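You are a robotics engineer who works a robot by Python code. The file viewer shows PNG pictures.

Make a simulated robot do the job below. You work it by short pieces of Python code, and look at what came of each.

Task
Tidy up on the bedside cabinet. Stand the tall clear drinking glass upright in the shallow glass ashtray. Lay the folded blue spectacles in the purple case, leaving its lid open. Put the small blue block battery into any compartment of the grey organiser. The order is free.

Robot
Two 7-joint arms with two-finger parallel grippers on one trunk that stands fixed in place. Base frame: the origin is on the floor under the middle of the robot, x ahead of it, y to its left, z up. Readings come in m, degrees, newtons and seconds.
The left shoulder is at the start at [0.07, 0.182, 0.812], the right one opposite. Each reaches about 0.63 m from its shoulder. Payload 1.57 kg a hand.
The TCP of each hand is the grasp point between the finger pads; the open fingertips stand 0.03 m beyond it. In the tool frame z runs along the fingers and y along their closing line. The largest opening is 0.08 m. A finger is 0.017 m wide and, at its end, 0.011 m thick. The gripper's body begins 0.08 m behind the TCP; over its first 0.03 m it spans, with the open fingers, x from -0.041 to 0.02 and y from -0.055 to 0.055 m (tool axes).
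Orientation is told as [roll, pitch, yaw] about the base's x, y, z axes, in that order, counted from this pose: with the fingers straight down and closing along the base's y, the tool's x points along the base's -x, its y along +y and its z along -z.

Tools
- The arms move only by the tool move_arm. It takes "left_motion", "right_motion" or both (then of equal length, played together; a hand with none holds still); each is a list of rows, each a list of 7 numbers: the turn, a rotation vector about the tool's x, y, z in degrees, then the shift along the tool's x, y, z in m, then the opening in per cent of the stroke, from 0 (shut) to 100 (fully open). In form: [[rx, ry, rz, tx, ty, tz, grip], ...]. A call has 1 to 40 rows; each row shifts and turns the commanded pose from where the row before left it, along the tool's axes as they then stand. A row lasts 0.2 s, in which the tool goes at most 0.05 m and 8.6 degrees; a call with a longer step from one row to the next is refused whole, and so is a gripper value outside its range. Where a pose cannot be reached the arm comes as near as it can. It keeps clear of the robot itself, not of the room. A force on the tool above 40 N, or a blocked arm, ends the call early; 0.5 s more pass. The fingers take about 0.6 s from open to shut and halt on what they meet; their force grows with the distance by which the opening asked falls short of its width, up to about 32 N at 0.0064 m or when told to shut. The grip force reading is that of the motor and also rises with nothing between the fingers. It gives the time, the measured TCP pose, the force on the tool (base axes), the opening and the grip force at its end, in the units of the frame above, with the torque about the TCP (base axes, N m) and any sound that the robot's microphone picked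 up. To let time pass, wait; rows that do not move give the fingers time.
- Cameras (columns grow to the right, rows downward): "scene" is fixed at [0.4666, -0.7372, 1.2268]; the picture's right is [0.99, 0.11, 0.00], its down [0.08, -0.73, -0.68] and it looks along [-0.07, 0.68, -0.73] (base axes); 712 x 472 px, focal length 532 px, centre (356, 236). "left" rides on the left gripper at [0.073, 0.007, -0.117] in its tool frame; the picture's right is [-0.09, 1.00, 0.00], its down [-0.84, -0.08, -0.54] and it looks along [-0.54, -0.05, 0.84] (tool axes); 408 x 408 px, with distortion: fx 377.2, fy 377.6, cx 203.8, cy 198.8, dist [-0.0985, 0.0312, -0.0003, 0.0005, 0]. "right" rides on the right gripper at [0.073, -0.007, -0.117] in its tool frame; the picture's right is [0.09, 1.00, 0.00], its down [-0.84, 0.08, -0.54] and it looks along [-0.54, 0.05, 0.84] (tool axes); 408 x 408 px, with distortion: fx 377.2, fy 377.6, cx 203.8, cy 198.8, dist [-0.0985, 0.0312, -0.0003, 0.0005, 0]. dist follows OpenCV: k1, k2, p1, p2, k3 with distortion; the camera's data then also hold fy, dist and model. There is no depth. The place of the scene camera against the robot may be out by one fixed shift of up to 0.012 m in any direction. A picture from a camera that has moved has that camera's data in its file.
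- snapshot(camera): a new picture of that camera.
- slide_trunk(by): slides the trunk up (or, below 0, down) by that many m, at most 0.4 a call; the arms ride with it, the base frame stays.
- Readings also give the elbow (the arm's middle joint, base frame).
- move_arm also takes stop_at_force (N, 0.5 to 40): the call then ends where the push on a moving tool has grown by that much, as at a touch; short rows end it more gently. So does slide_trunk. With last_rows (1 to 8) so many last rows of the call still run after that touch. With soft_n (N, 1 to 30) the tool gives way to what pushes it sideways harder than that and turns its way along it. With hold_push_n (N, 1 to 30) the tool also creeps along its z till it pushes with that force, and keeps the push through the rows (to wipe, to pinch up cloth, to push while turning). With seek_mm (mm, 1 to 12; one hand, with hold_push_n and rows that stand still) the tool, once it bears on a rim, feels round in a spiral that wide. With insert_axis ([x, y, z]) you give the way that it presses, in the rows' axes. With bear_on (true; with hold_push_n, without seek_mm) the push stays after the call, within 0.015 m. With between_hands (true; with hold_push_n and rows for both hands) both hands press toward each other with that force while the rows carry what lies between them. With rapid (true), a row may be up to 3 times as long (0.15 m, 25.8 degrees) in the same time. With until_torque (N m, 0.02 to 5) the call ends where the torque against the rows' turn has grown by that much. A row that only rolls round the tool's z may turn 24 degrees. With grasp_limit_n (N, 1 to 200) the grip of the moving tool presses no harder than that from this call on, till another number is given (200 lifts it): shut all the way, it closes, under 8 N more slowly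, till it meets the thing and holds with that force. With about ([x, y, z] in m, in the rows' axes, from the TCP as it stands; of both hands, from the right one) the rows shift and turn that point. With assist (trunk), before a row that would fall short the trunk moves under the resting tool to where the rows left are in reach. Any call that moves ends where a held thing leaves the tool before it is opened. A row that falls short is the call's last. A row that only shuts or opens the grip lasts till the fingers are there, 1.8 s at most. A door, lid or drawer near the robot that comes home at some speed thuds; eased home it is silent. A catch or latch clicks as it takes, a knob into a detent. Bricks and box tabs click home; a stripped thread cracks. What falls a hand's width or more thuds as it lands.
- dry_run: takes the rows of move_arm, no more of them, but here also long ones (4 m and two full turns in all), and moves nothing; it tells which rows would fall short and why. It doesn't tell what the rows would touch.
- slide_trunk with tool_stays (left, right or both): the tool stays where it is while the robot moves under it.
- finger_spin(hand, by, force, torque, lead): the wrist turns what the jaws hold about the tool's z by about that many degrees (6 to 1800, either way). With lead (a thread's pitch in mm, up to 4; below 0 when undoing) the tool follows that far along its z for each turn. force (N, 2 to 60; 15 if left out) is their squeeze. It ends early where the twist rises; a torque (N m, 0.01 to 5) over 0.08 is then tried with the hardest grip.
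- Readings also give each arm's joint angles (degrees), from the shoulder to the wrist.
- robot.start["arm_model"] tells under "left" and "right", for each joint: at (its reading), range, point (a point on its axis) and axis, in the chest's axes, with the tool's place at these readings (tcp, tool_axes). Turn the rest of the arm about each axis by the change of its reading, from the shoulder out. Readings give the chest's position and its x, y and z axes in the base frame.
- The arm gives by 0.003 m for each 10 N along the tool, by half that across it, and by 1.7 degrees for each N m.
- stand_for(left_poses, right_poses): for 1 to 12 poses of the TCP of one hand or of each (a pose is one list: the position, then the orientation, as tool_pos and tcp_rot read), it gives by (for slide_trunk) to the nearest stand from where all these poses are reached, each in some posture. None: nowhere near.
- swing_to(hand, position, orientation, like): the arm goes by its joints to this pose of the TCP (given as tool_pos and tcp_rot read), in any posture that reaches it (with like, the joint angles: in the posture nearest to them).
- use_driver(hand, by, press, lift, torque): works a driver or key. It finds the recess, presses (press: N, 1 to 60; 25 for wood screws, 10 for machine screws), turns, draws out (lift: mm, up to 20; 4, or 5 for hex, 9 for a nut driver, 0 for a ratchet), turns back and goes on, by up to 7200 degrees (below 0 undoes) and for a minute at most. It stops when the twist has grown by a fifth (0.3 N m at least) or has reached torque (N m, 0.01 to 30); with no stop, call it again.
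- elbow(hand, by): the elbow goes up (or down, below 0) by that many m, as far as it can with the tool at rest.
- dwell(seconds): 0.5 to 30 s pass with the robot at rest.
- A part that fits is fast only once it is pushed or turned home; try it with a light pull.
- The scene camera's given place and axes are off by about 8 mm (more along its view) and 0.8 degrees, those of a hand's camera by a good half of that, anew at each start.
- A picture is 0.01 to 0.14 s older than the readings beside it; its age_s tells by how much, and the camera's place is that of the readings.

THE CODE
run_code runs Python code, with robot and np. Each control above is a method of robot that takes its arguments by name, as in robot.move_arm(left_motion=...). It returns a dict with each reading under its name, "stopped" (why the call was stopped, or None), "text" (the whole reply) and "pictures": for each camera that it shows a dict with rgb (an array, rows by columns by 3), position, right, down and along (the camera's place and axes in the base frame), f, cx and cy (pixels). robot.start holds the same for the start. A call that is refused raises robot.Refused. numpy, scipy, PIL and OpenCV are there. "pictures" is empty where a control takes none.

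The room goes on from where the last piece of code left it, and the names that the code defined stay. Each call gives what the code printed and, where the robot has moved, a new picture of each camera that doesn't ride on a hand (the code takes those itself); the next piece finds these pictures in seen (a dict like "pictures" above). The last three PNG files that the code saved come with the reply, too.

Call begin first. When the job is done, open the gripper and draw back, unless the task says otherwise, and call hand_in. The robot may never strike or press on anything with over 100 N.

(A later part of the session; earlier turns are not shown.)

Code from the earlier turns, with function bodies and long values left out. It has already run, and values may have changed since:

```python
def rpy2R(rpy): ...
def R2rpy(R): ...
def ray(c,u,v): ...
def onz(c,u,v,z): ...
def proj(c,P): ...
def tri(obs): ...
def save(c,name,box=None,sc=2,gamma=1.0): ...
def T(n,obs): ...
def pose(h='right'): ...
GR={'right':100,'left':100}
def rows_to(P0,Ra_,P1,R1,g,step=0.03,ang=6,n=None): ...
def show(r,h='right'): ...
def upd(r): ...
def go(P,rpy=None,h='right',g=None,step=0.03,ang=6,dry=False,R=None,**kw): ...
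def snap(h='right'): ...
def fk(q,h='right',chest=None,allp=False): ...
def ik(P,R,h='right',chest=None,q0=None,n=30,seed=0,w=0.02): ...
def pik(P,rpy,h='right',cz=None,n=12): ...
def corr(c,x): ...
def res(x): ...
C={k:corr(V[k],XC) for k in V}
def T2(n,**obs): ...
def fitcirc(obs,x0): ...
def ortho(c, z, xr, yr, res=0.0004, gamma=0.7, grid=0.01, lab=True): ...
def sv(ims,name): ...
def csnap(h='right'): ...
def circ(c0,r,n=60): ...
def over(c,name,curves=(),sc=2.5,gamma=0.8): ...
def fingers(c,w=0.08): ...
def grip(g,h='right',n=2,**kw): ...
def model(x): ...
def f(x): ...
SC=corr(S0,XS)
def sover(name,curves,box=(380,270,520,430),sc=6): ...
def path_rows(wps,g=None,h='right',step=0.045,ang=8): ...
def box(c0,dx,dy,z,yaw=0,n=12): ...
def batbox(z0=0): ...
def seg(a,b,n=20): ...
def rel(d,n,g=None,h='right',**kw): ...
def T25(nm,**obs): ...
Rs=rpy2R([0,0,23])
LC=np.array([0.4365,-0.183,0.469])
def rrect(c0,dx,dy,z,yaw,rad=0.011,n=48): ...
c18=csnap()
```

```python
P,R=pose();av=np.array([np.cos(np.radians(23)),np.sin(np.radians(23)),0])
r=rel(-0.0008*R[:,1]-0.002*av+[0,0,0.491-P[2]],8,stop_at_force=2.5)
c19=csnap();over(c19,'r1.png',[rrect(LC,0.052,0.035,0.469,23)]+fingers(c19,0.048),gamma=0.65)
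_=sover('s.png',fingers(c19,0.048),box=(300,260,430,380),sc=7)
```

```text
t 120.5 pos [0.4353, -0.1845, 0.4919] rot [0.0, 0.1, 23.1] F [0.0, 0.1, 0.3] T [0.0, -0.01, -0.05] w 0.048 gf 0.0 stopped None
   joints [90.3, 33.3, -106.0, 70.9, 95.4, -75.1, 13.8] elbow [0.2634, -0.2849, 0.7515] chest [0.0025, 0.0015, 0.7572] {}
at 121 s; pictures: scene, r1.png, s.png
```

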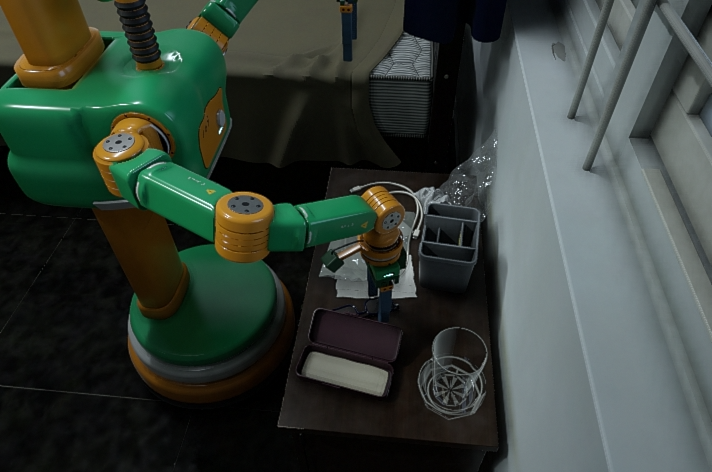

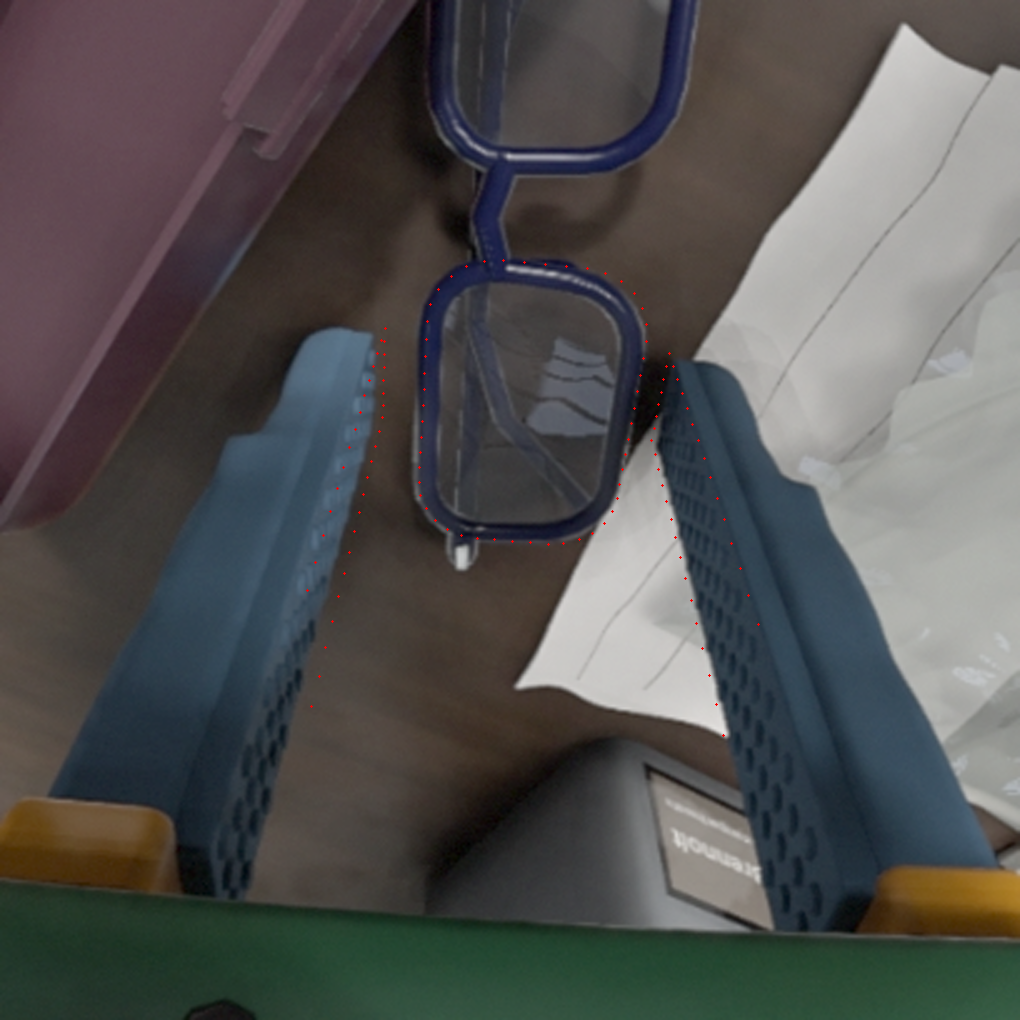

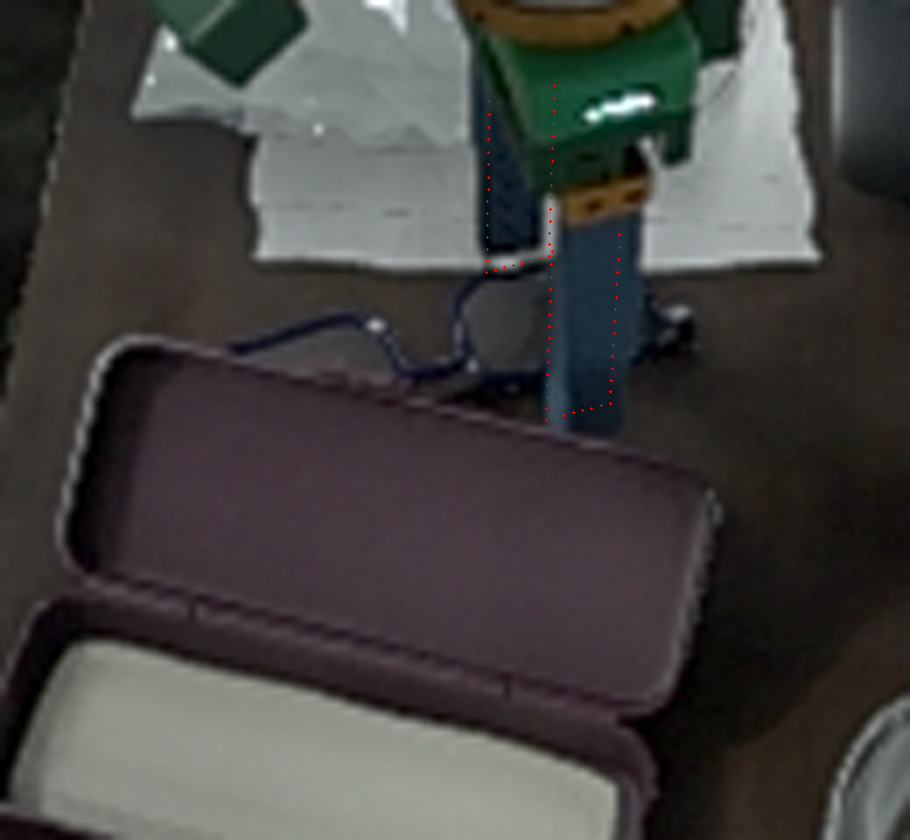

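```python
P,R=pose()
r=rel(0.001*R[:,1]+[0,0,-0.002],2,stop_at_force=2.5)
r=grip(0,grasp_limit_n=8,n=8)
r=upd(robot.dwell(seconds=0.8));show(r)
c20=csnap();over(c20,'r1.png',gamma=0.65)
```

```text
t 121.2 pos [0.4358, -0.1838, 0.4896] rot [0.0, 0.2, 23.1] F [-0.3, 0.8, -0.6] T [0.05, 0.06, 0.04] w 0.048 gf 0.0 stopped None
   joints [90.0, 33.1, -106.0, 71.1, 95.2, -74.8, 14.2] elbow [0.2633, -0.2818, 0.7504] chest [0.0024, 0.0015, 0.7572] {}
t 124.0 pos [0.4354, -0.1841, 0.4901] rot [-0.1, 0.1, 23.1] F [0.2, 0.2, 1.0] T [0.01, -0.03, -0.02] w 0.0341 gf 9.1 stopped None
   joints [90.1, 33.4, -106.0, 71.6, 95.0, -74.7, 14.5] elbow [0.2625, -0.2836, 0.7519] chest [0.0023, 0.0016, 0.7572] {}
t 124.8 pos [0.4354, -0.1841, 0.4901] rot [-0.1, 0.1, 23.1] F [0.5, -0.3, 1.0] T [0.01, -0.01, -0.01] w 0.0341 gf 9.0 stopped None
   joints [90.1, 33.4, -106.0, 71.6, 95.0, -74.7, 14.5] elbow [0.2625, -0.2836, 0.7519] chest [0.0023, 0.0015, 0.7572] {}
at 125 s; pictures: scene, r1.png
```

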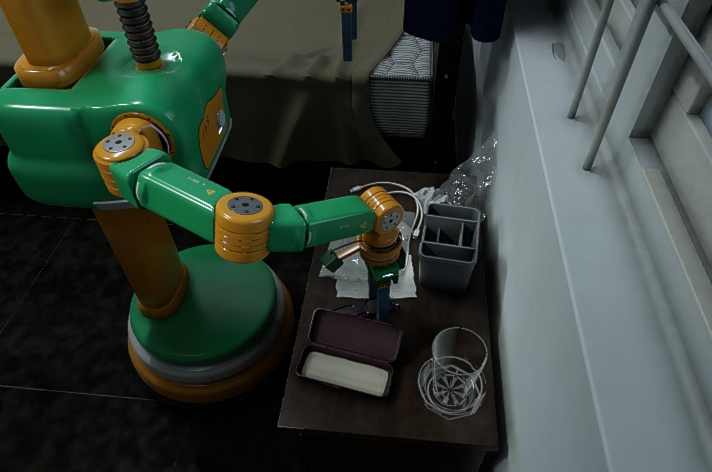

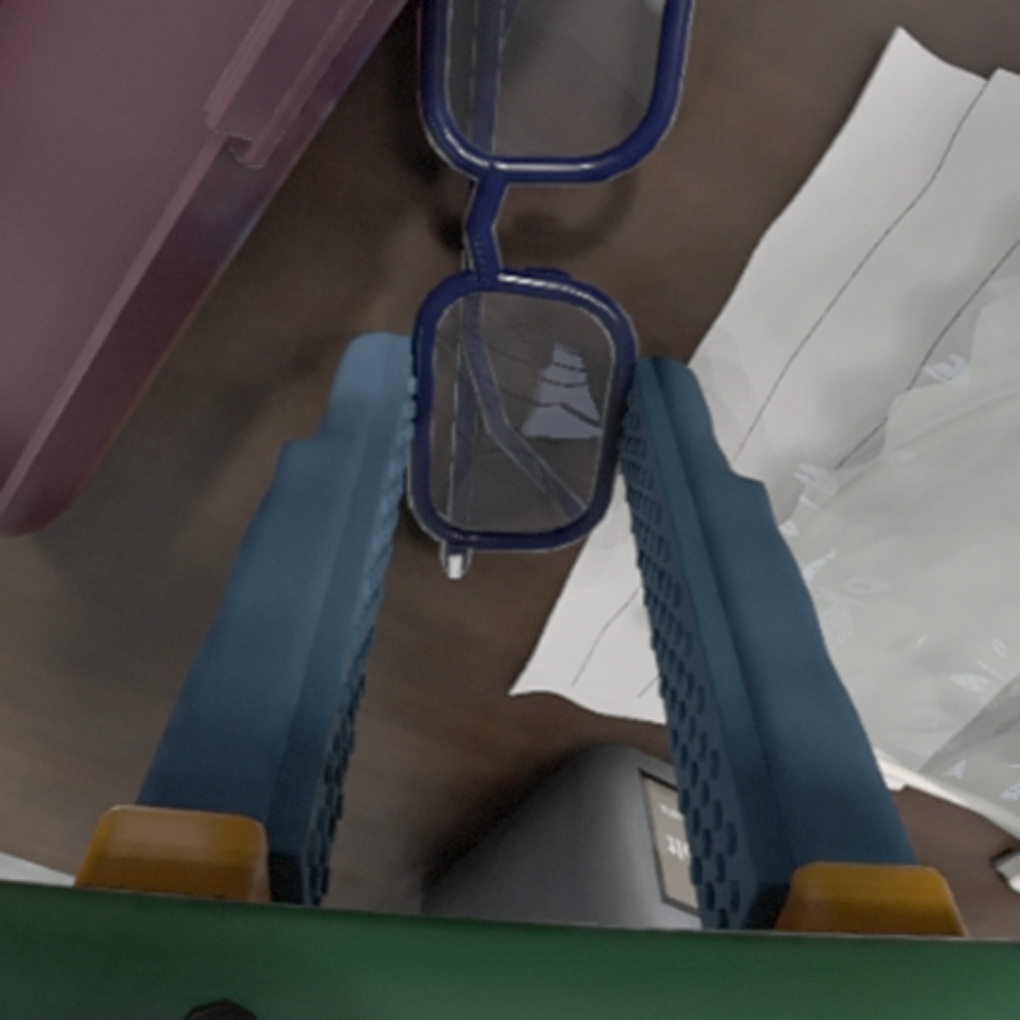

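```python
PSg,RSg=pose()
r=rel([0,0.005,0.009],4)
c21=csnap();over(c21,'r1.png',gamma=0.65)
_=sover('s.png',[],box=(300,260,430,380),sc=7)
```

```text
t 125.9 pos [0.4345, -0.1789, 0.4974] rot [-0.1, 0.1, 23.1] F [-0.5, 0.7, -0.5] T [0.01, -0.02, 0.0] w 0.0341 gf 9.1 stopped None
   joints [91.1, 32.9, -105.5, 72.0, 95.3, -76.0, 15.3] elbow [0.2653, -0.2877, 0.7538] chest [0.0024, 0.0015, 0.7572] {}
at 126 s; pictures: scene, r1.png, s.png
```

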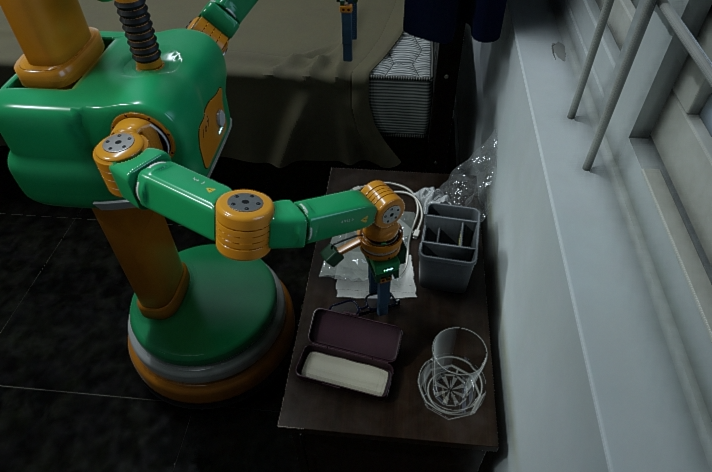

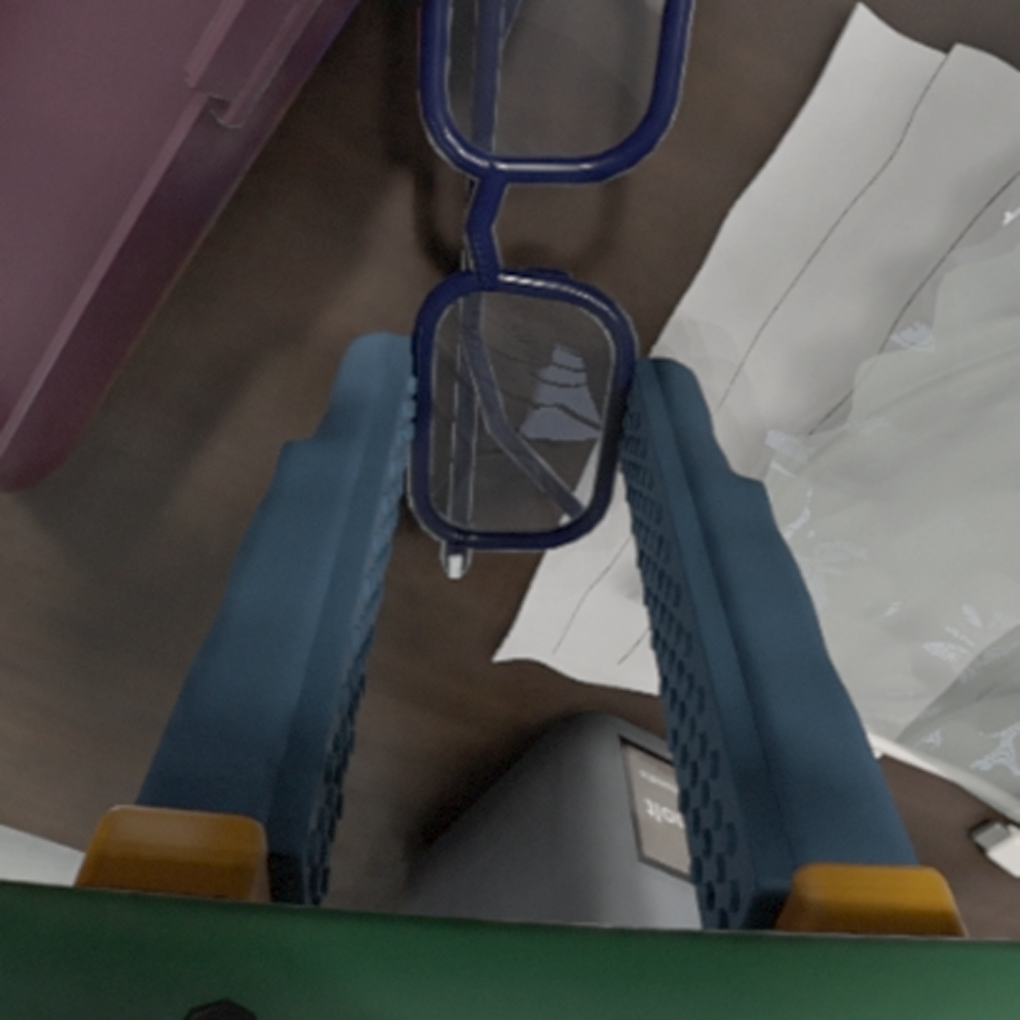

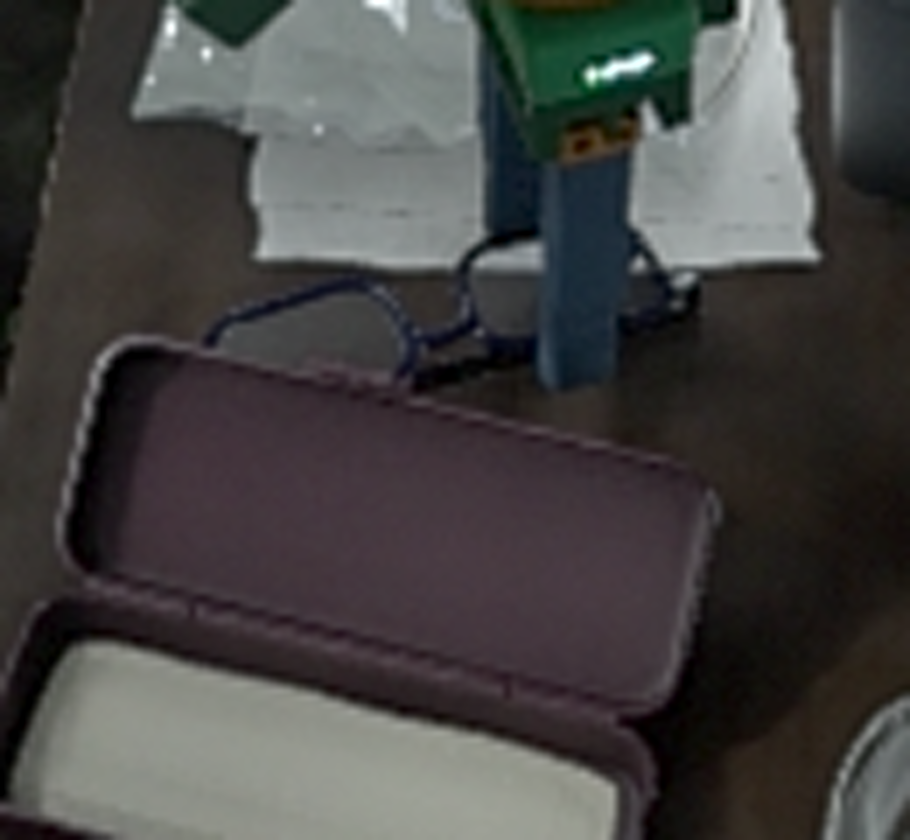

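```python
P,R=pose()
r=go(P+[0,0.014,0.011],[0,0,12],step=0.004,ang=2.5)
r=go(P+[-0.005,0.016,0.035],[0,0,2],step=0.008,ang=3)
c22=csnap();over(c22,'r1.png',gamma=0.65)
Rk_=rpy2R([0,0,-10.3])
r=go([0.425,-0.17,0.58],R=Rk_,step=0.012,ang=3)
r=go([0.4205,-0.3222,0.58],R=Rk_,step=0.015)
r=go([0.4205,-0.3222,0.535],R=Rk_,step=0.01)
CC=np.array([0.390,-0.3167]);CASE=[rrect(CC,0.147,0.057,0.473,-10.3,0.011)]
def specs(dz=None):
    P,R=pose();yaw=R2rpy(R)[2];a=np.array([np.cos(np.radians(yaw)),np.sin(np.radians(yaw)),0]);z=P[2]-0.021 if dz is None else dz
    return [rrect(P+0.0015*a,0.052,0.035,z,yaw),rrect(P-0.0635*a,0.052,0.035,z,yaw)]
c23=csnap();over(c23,'r2.png',CASE+specs(0.473),gamma=0.65)
_=sover('s.png',CASE+specs(),box=(280,290,420,410),sc=7)
```

```text
t 127.2 pos [0.4343, -0.1639, 0.5103] rot [0.2, 0.1, 12.0] F [-0.7, -0.1, -0.3] T [-0.03, -0.02, -0.05] w 0.0341 gf 8.7 stopped None
   joints [92.4, 31.1, -104.5, 72.4, 96.2, -77.9, 28.4] elbow [0.2665, -0.2757, 0.7613] chest [0.0024, 0.0016, 0.7572] {}
t 128.4 pos [0.4305, -0.1636, 0.5318] rot [-0.3, -0.3, 2.1] F [0.0, 0.3, -0.4] T [0.01, 0.02, -0.04] w 0.0341 gf 8.9 stopped None
   joints [95.7, 32.5, -103.6, 76.2, 96.7, -80.8, 40.5] elbow [0.2635, -0.2812, 0.7729] chest [0.0024, 0.0016, 0.7572] {}
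t 129.7 pos [0.4249, -0.1686, 0.5802] rot [0.1, 0.1, -10.5] F [0.9, 0.1, -0.7] T [-0.02, -0.02, 0.03] w 0.0341 gf 8.8 stopped None
   joints [101.9, 35.0, -100.7, 78.4, 100.3, -88.0, 52.9] elbow [0.2576, -0.2886, 0.7921] chest [0.0023, 0.0015, 0.7572] {}
t 132.4 pos [0.4205, -0.3242, 0.5814] rot [0.2, 0.2, -10.4] F [-0.4, 1.0, 0.0] T [0.0, -0.02, 0.01] w 0.0341 gf 8.9 stopped None
   joints [101.8, 52.9, -102.0, 65.1, 97.7, -90.6, 22.0] elbow [0.2176, -0.342, 0.7844] chest [0.0027, 0.0002, 0.7599] {}
t 134.1 pos [0.4205, -0.3217, 0.533] rot [-0.3, -0.1, -10.0] F [-0.2, -0.1, -0.2] T [-0.01, -0.01, 0.01] w 0.0341 gf 8.5 stopped None
   joints [94.5, 53.1, -102.5, 66.8, 95.6, -83.0, 23.1] elbow [0.2205, -0.3414, 0.767] chest [0.0027, 0.0002, 0.7599] {}
at 134 s; pictures: scene, r1.png, r2.png, s.png
```

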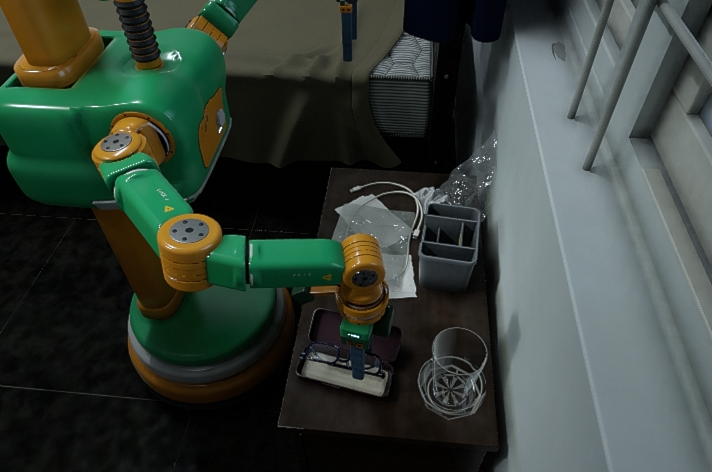

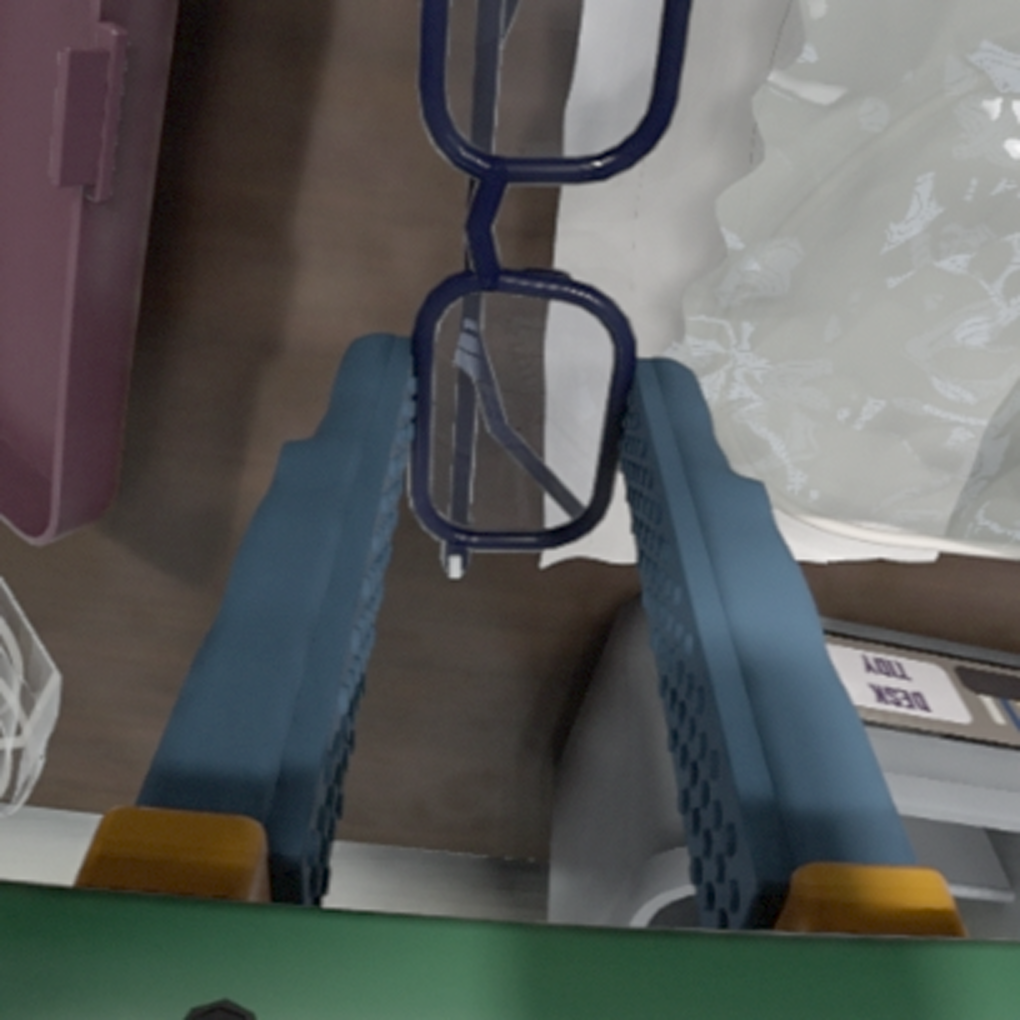

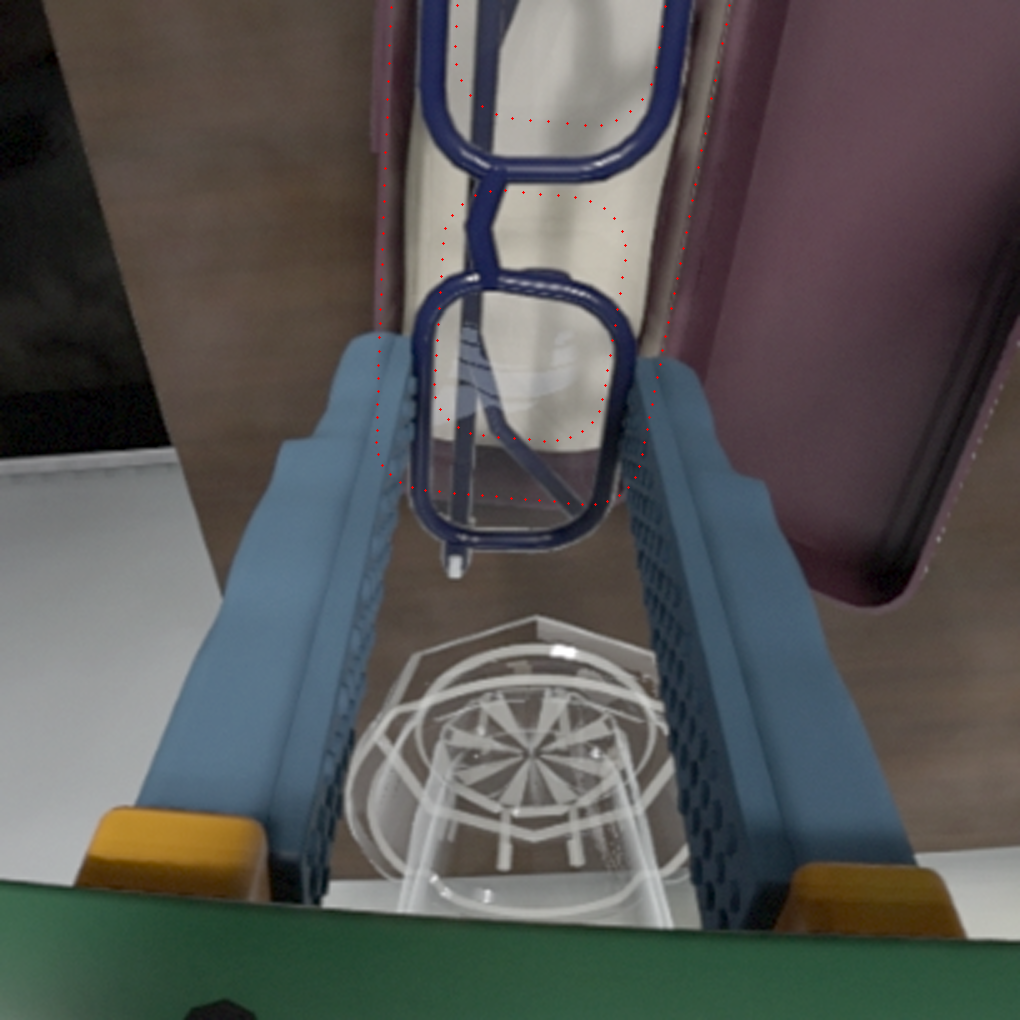

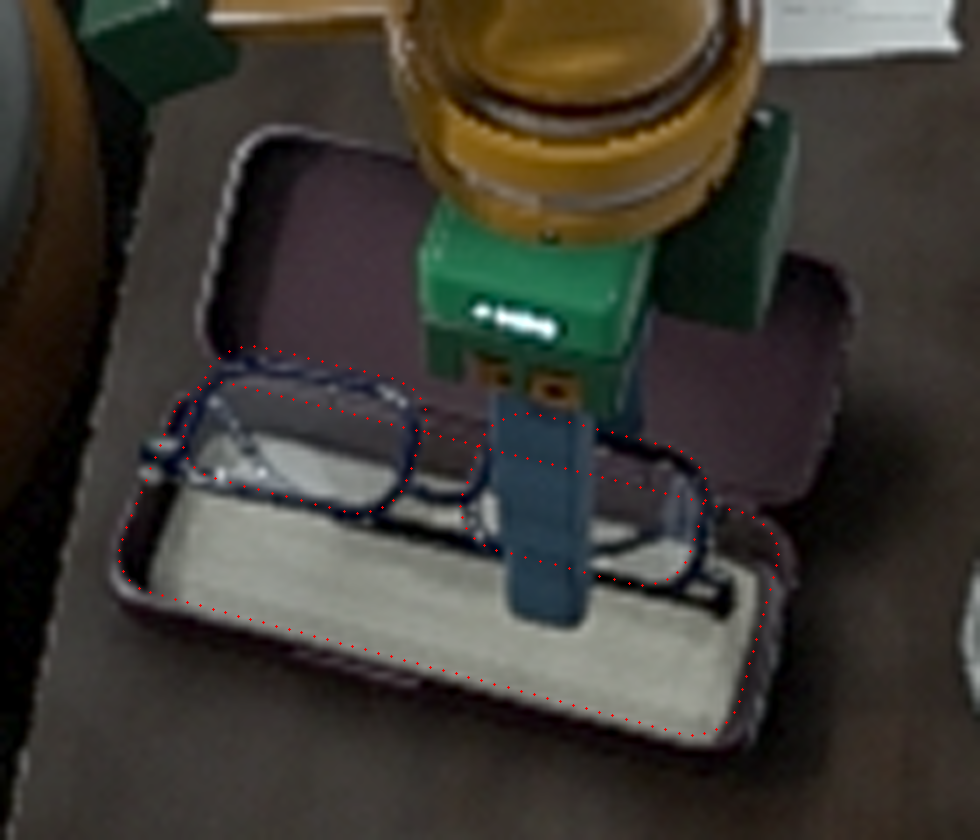

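```python
a=np.array([np.cos(np.radians(-10.3)),np.sin(np.radians(-10.3))]);bq=np.array([-a[1],a[0]])
def cc(u,v,z):
    Q=onz(SC,280+u/7,290+v/7,z)[:2]-CC;return np.round([Q@a,Q@bq],4)
print('hinges',cc(140,452,0.508),cc(734,598,0.503))
print('case ends',cc(130,520,0.473),cc(783,630,0.473))
r=rel([0.001,0,-0.018],6,stop_at_force=2)
c24=csnap();over(c24,'r2.png',CASE,gamma=0.65)
_=sover('s.png',[],box=(280,290,420,410),sc=7)
```

```text
hinges [-0.0673 -0.0135] [ 0.0693 -0.0091]
case ends [-0.0735 -0.0123] [0.0787 0.0022]
t 135.8 pos [0.4201, -0.3218, 0.5147] rot [-0.2, -0.3, -10.0] F [0.7, 0.2, -1.6] T [0.02, -0.04, 0.02] w 0.0341 gf 8.5 stopped None
   joints [91.5, 52.9, -102.5, 66.4, 95.0, -79.6, 23.0] elbow [0.2183, -0.3445, 0.7584] chest [0.0027, 0.0002, 0.7599] {}
at 136 s; pictures: scene, r2.png, s.png
```

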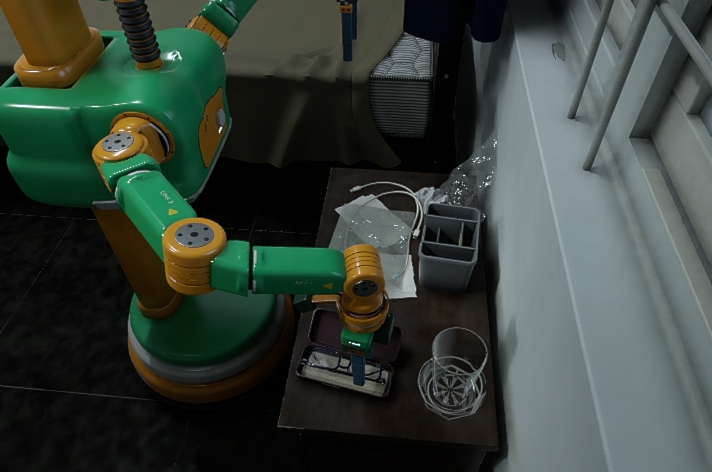

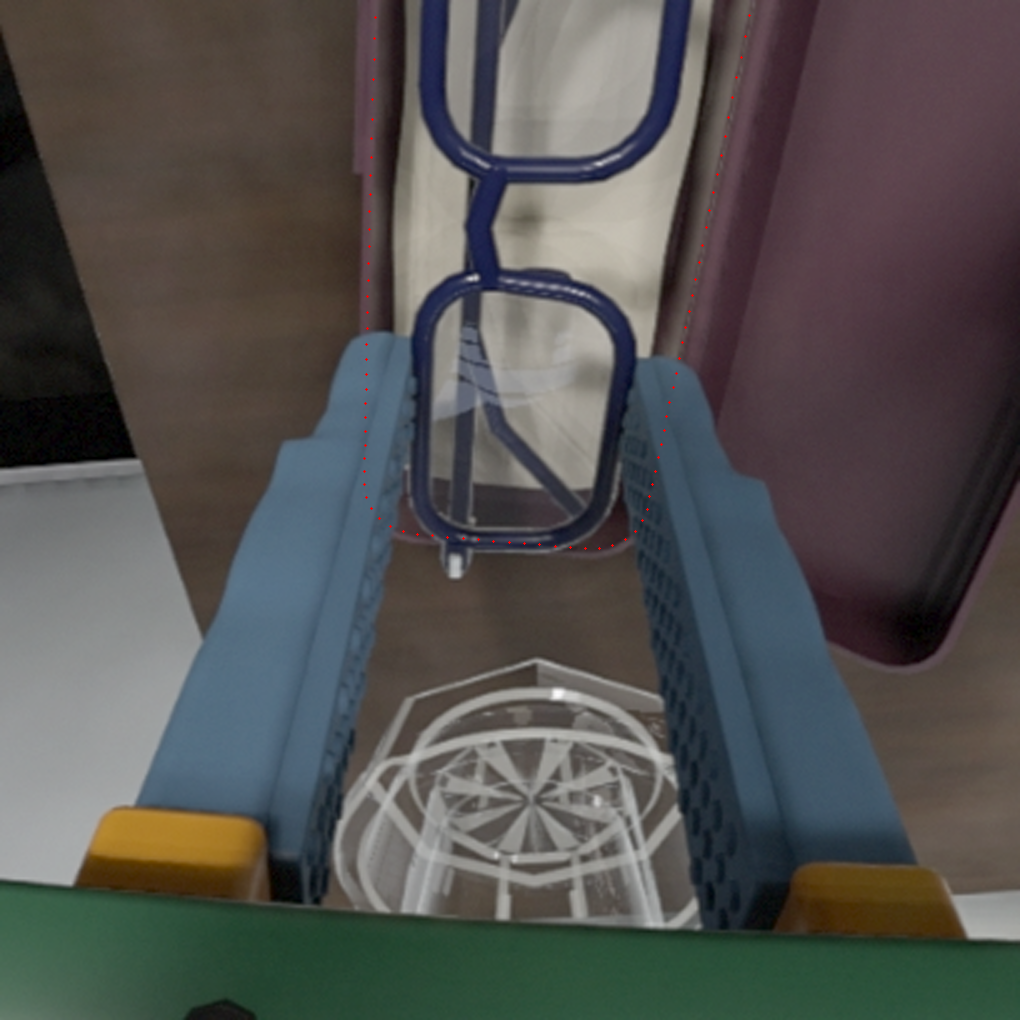

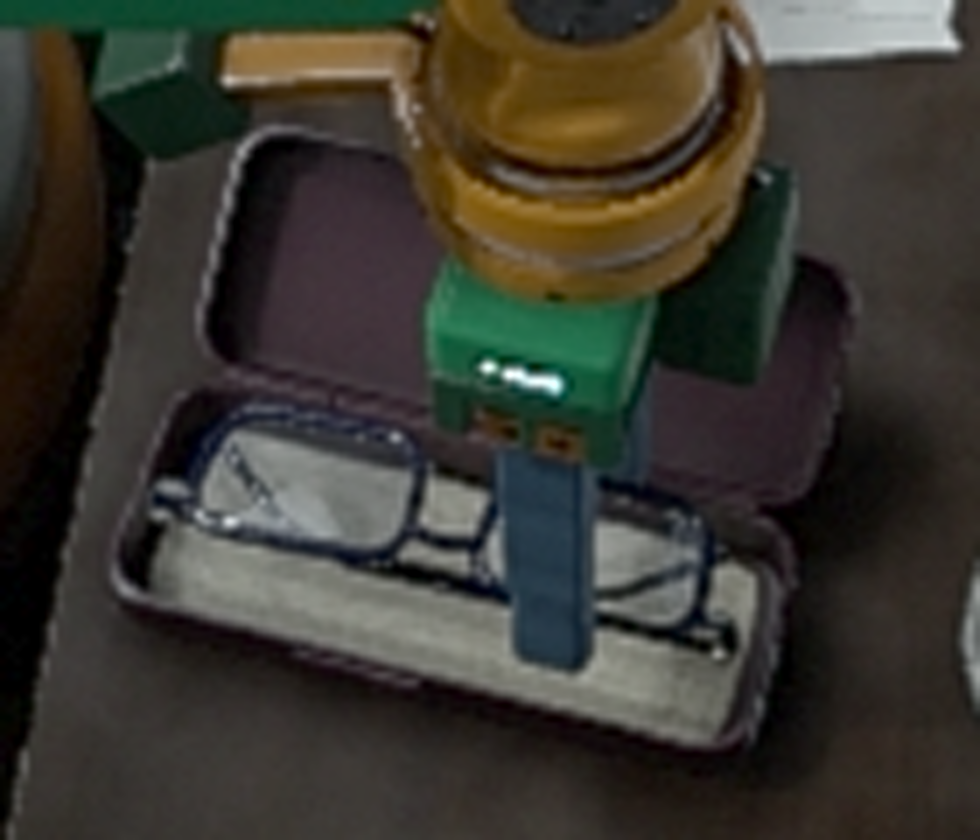

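```python
r=rel([0.001,-0.0002,-0.014],14,stop_at_force=1.6)
r=upd(robot.dwell(seconds=0.6));print(r.get('right_mean force'))
c25=csnap();over(c25,'r2.png',CASE,gamma=0.65)
_=sover('s.png',[],box=(280,290,420,410),sc=7)
```

```text
t 139.0 pos [0.4228, -0.3228, 0.5024] rot [-0.2, -0.3, -10.0] F [0.1, -0.3, 0.7] T [0.04, -0.05, 0.0] w 0.0341 gf 9.1 stopped None
   joints [89.1, 52.1, -102.4, 64.6, 94.8, -77.5, 22.2] elbow [0.2203, -0.3422, 0.7489] chest [0.0027, 0.0002, 0.7599] {}
[-0.08, -0.06, -0.19]
at 140 s; pictures: scene, r2.png, s.png
```

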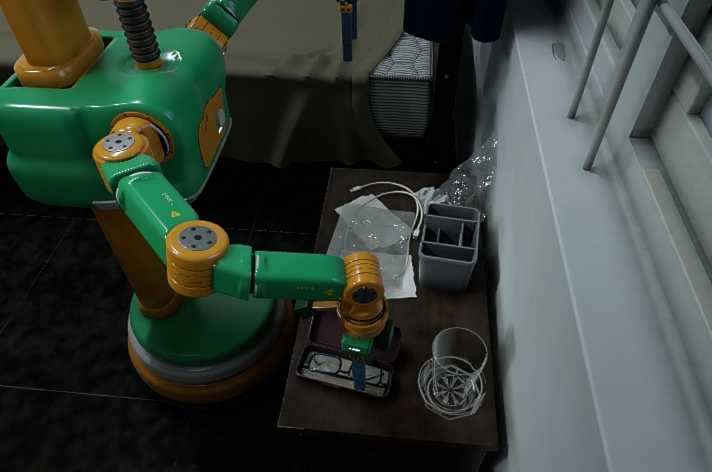

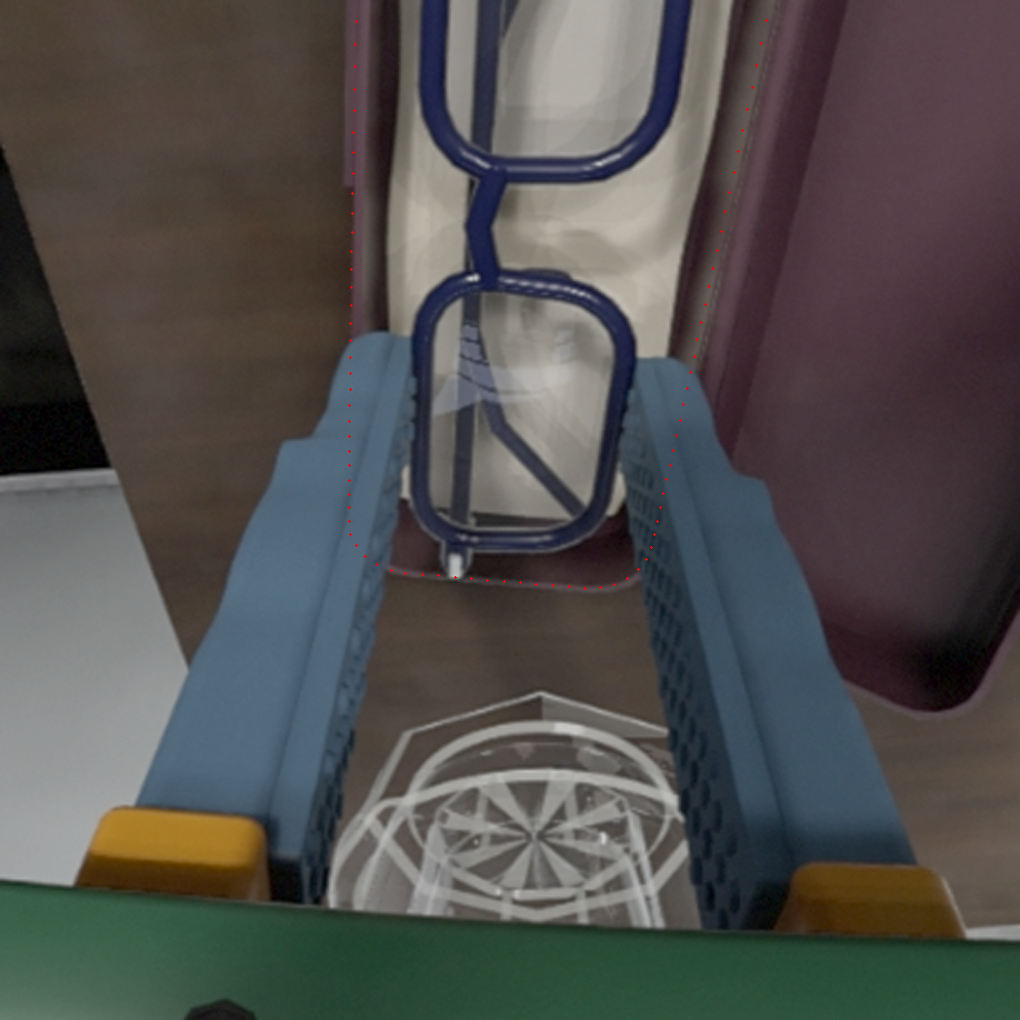

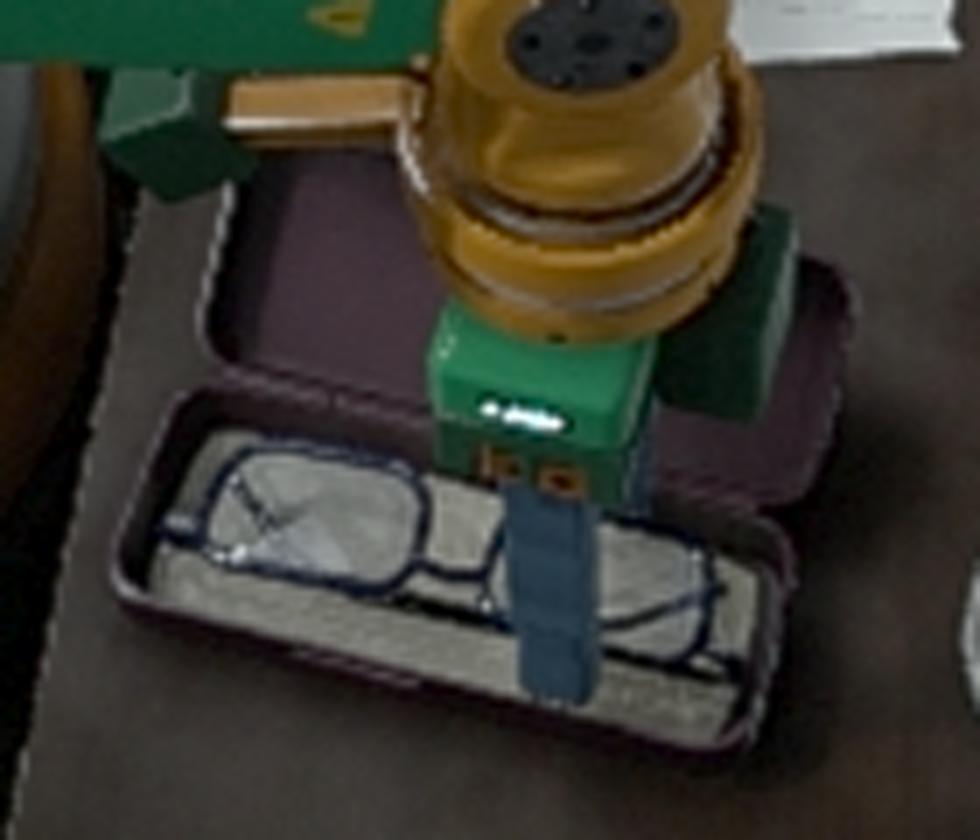

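```python
r=upd(robot.move_arm(right_motion=[[0,0,0,0,0,0,49]]*5));GR['right']=49;show(r);print(r.get('right_mean force'));print(r['text'][-300:])
c26=csnap();over(c26,'r2.png',CASE,gamma=0.65)
_=sover('s.png',[],box=(280,290,420,410),sc=7)
```

```text
t 141.0 pos [0.4226, -0.3231, 0.5021] rot [-0.3, -0.3, -10.1] F [-0.8, 0.1, 0.5] T [0.0, 0.0, -0.01] w 0.0395 gf 0.0 stopped None
   joints [89.0, 52.0, -102.4, 64.5, 94.8, -77.5, 22.1] elbow [0.2218, -0.3423, 0.7515] chest [0.0027, 0.0002, 0.7599] {}
[0.2, -0.03, -0.15]
102.4, 64.5, 94.8, -77.5, 22.1]
right_elbow: [0.2218, -0.3423, 0.7515]
right joints allow a turn about the tool's z of: [150.0, -190.0]
trunk travel left (down, up): [-0.396, 0.544]
chest position: [0.0027, 0.0002, 0.7599]
chest axes: [[1.0, 0.0, -0.0027], [0.0, 1.0, 0.0002], [0.0027, -0.0002, 1.0]]
at 142 s; pictures: scene, r2.png, s.png
```

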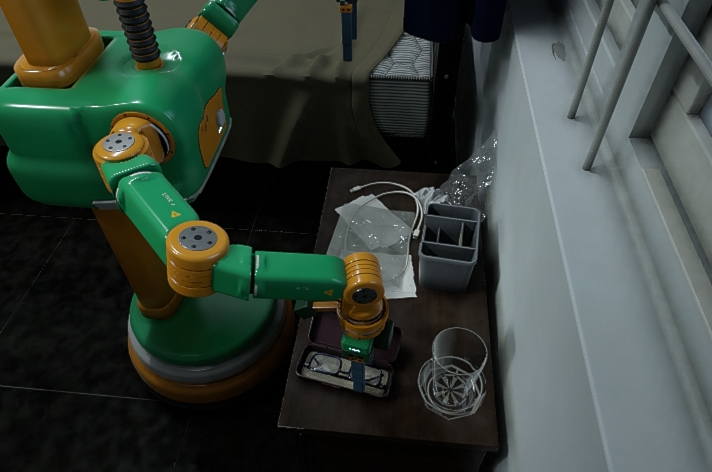

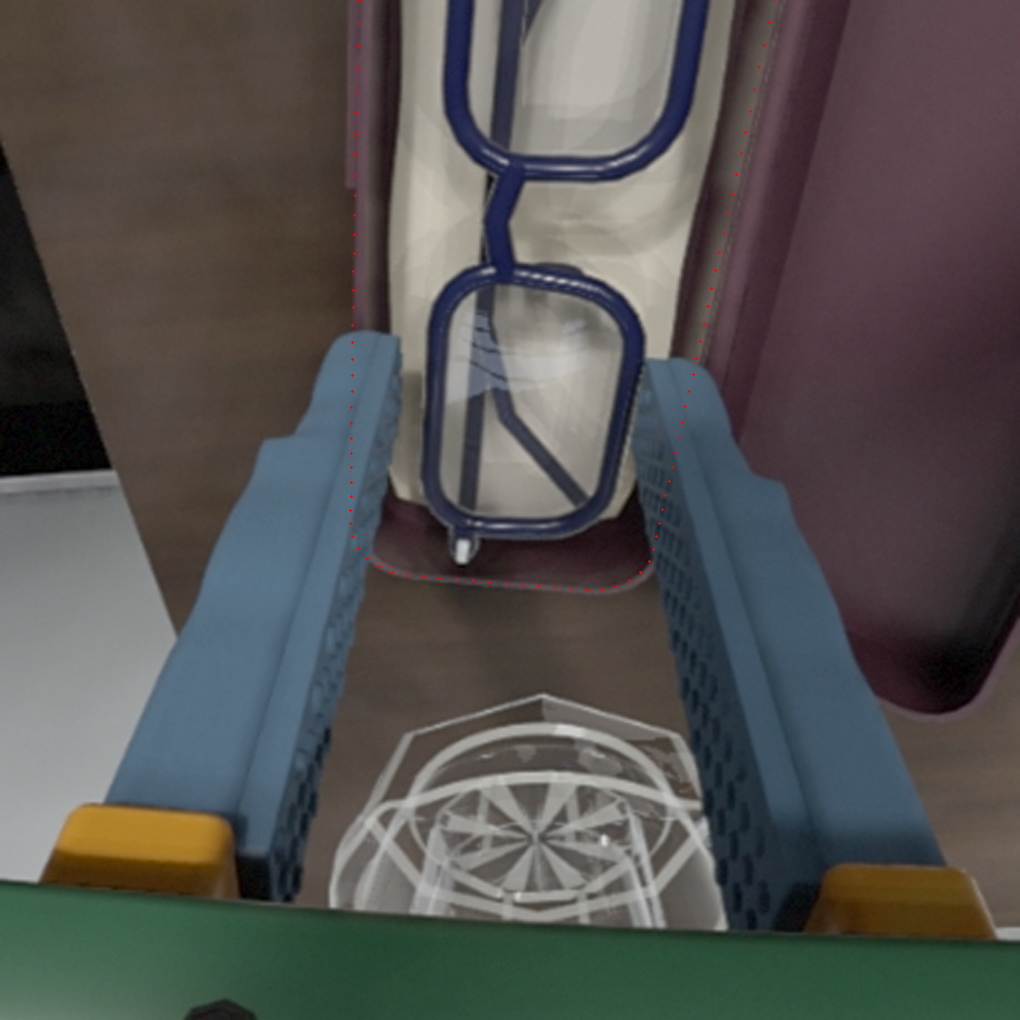

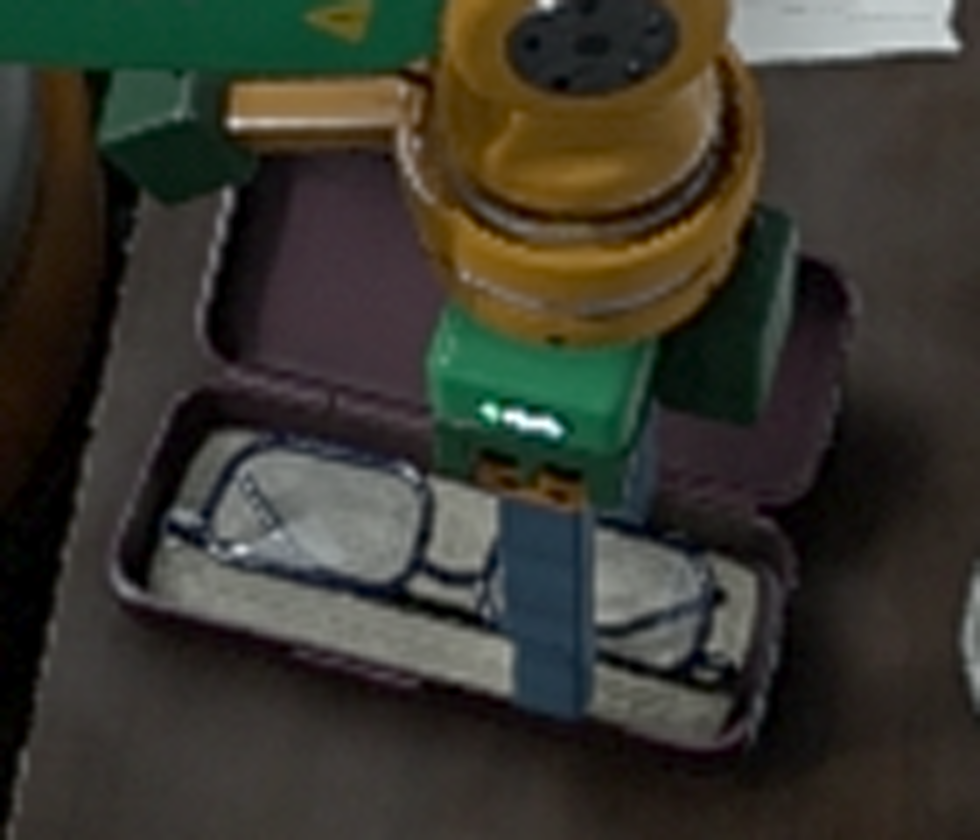

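```python
r=rel([0,0,0.02],6,stop_at_force=2.5)
r=rel([0,0,0.05],4)
r=go([0.345,-0.305,0.585],[0,0,-10],g=100,step=0.02)
c27=csnap();over(c27,'r1.png',CASE,gamma=0.65)
_=sover('s.png',[],box=(280,280,510,440),sc=4)
```

```text
t 146.6 pos [0.423, -0.3221, 0.5207] rot [-0.2, -0.4, -10.0] F [0.1, 0.4, -0.3] T [0.02, 0.02, 0.0] w 0.0395 gf 0.1 stopped None
   joints [91.9, 52.7, -101.4, 65.9, 94.8, -81.1, 22.7] elbow [0.2183, -0.3439, 0.7589] chest [0.0026, 0.0003, 0.7599] {}
t 147.8 pos [0.4219, -0.3238, 0.5718] rot [-0.2, -0.4, -10.1] F [-0.1, 0.0, -0.2] T [0.0, 0.0, 0.03] w 0.0395 gf 0.0 stopped None
   joints [101.0, 52.7, -102.8, 65.8, 97.3, -88.7, 22.4] elbow [0.2183, -0.3424, 0.7816] chest [0.0023, 0.0001, 0.7591] {}
t 149.2 pos [0.3454, -0.303, 0.584] rot [0.0, -0.3, -10.2] F [0.0, -0.3, -0.7] T [0.02, 0.0, -0.01] w 0.0794 gf 0.1 stopped None
   joints [106.2, 71.7, -100.5, 101.4, 95.7, -93.5, 39.6] elbow [0.1572, -0.3786, 0.7778] chest [0.0019, 0.0001, 0.7591] {}
at 150 s; pictures: scene, r1.png, s.png
```

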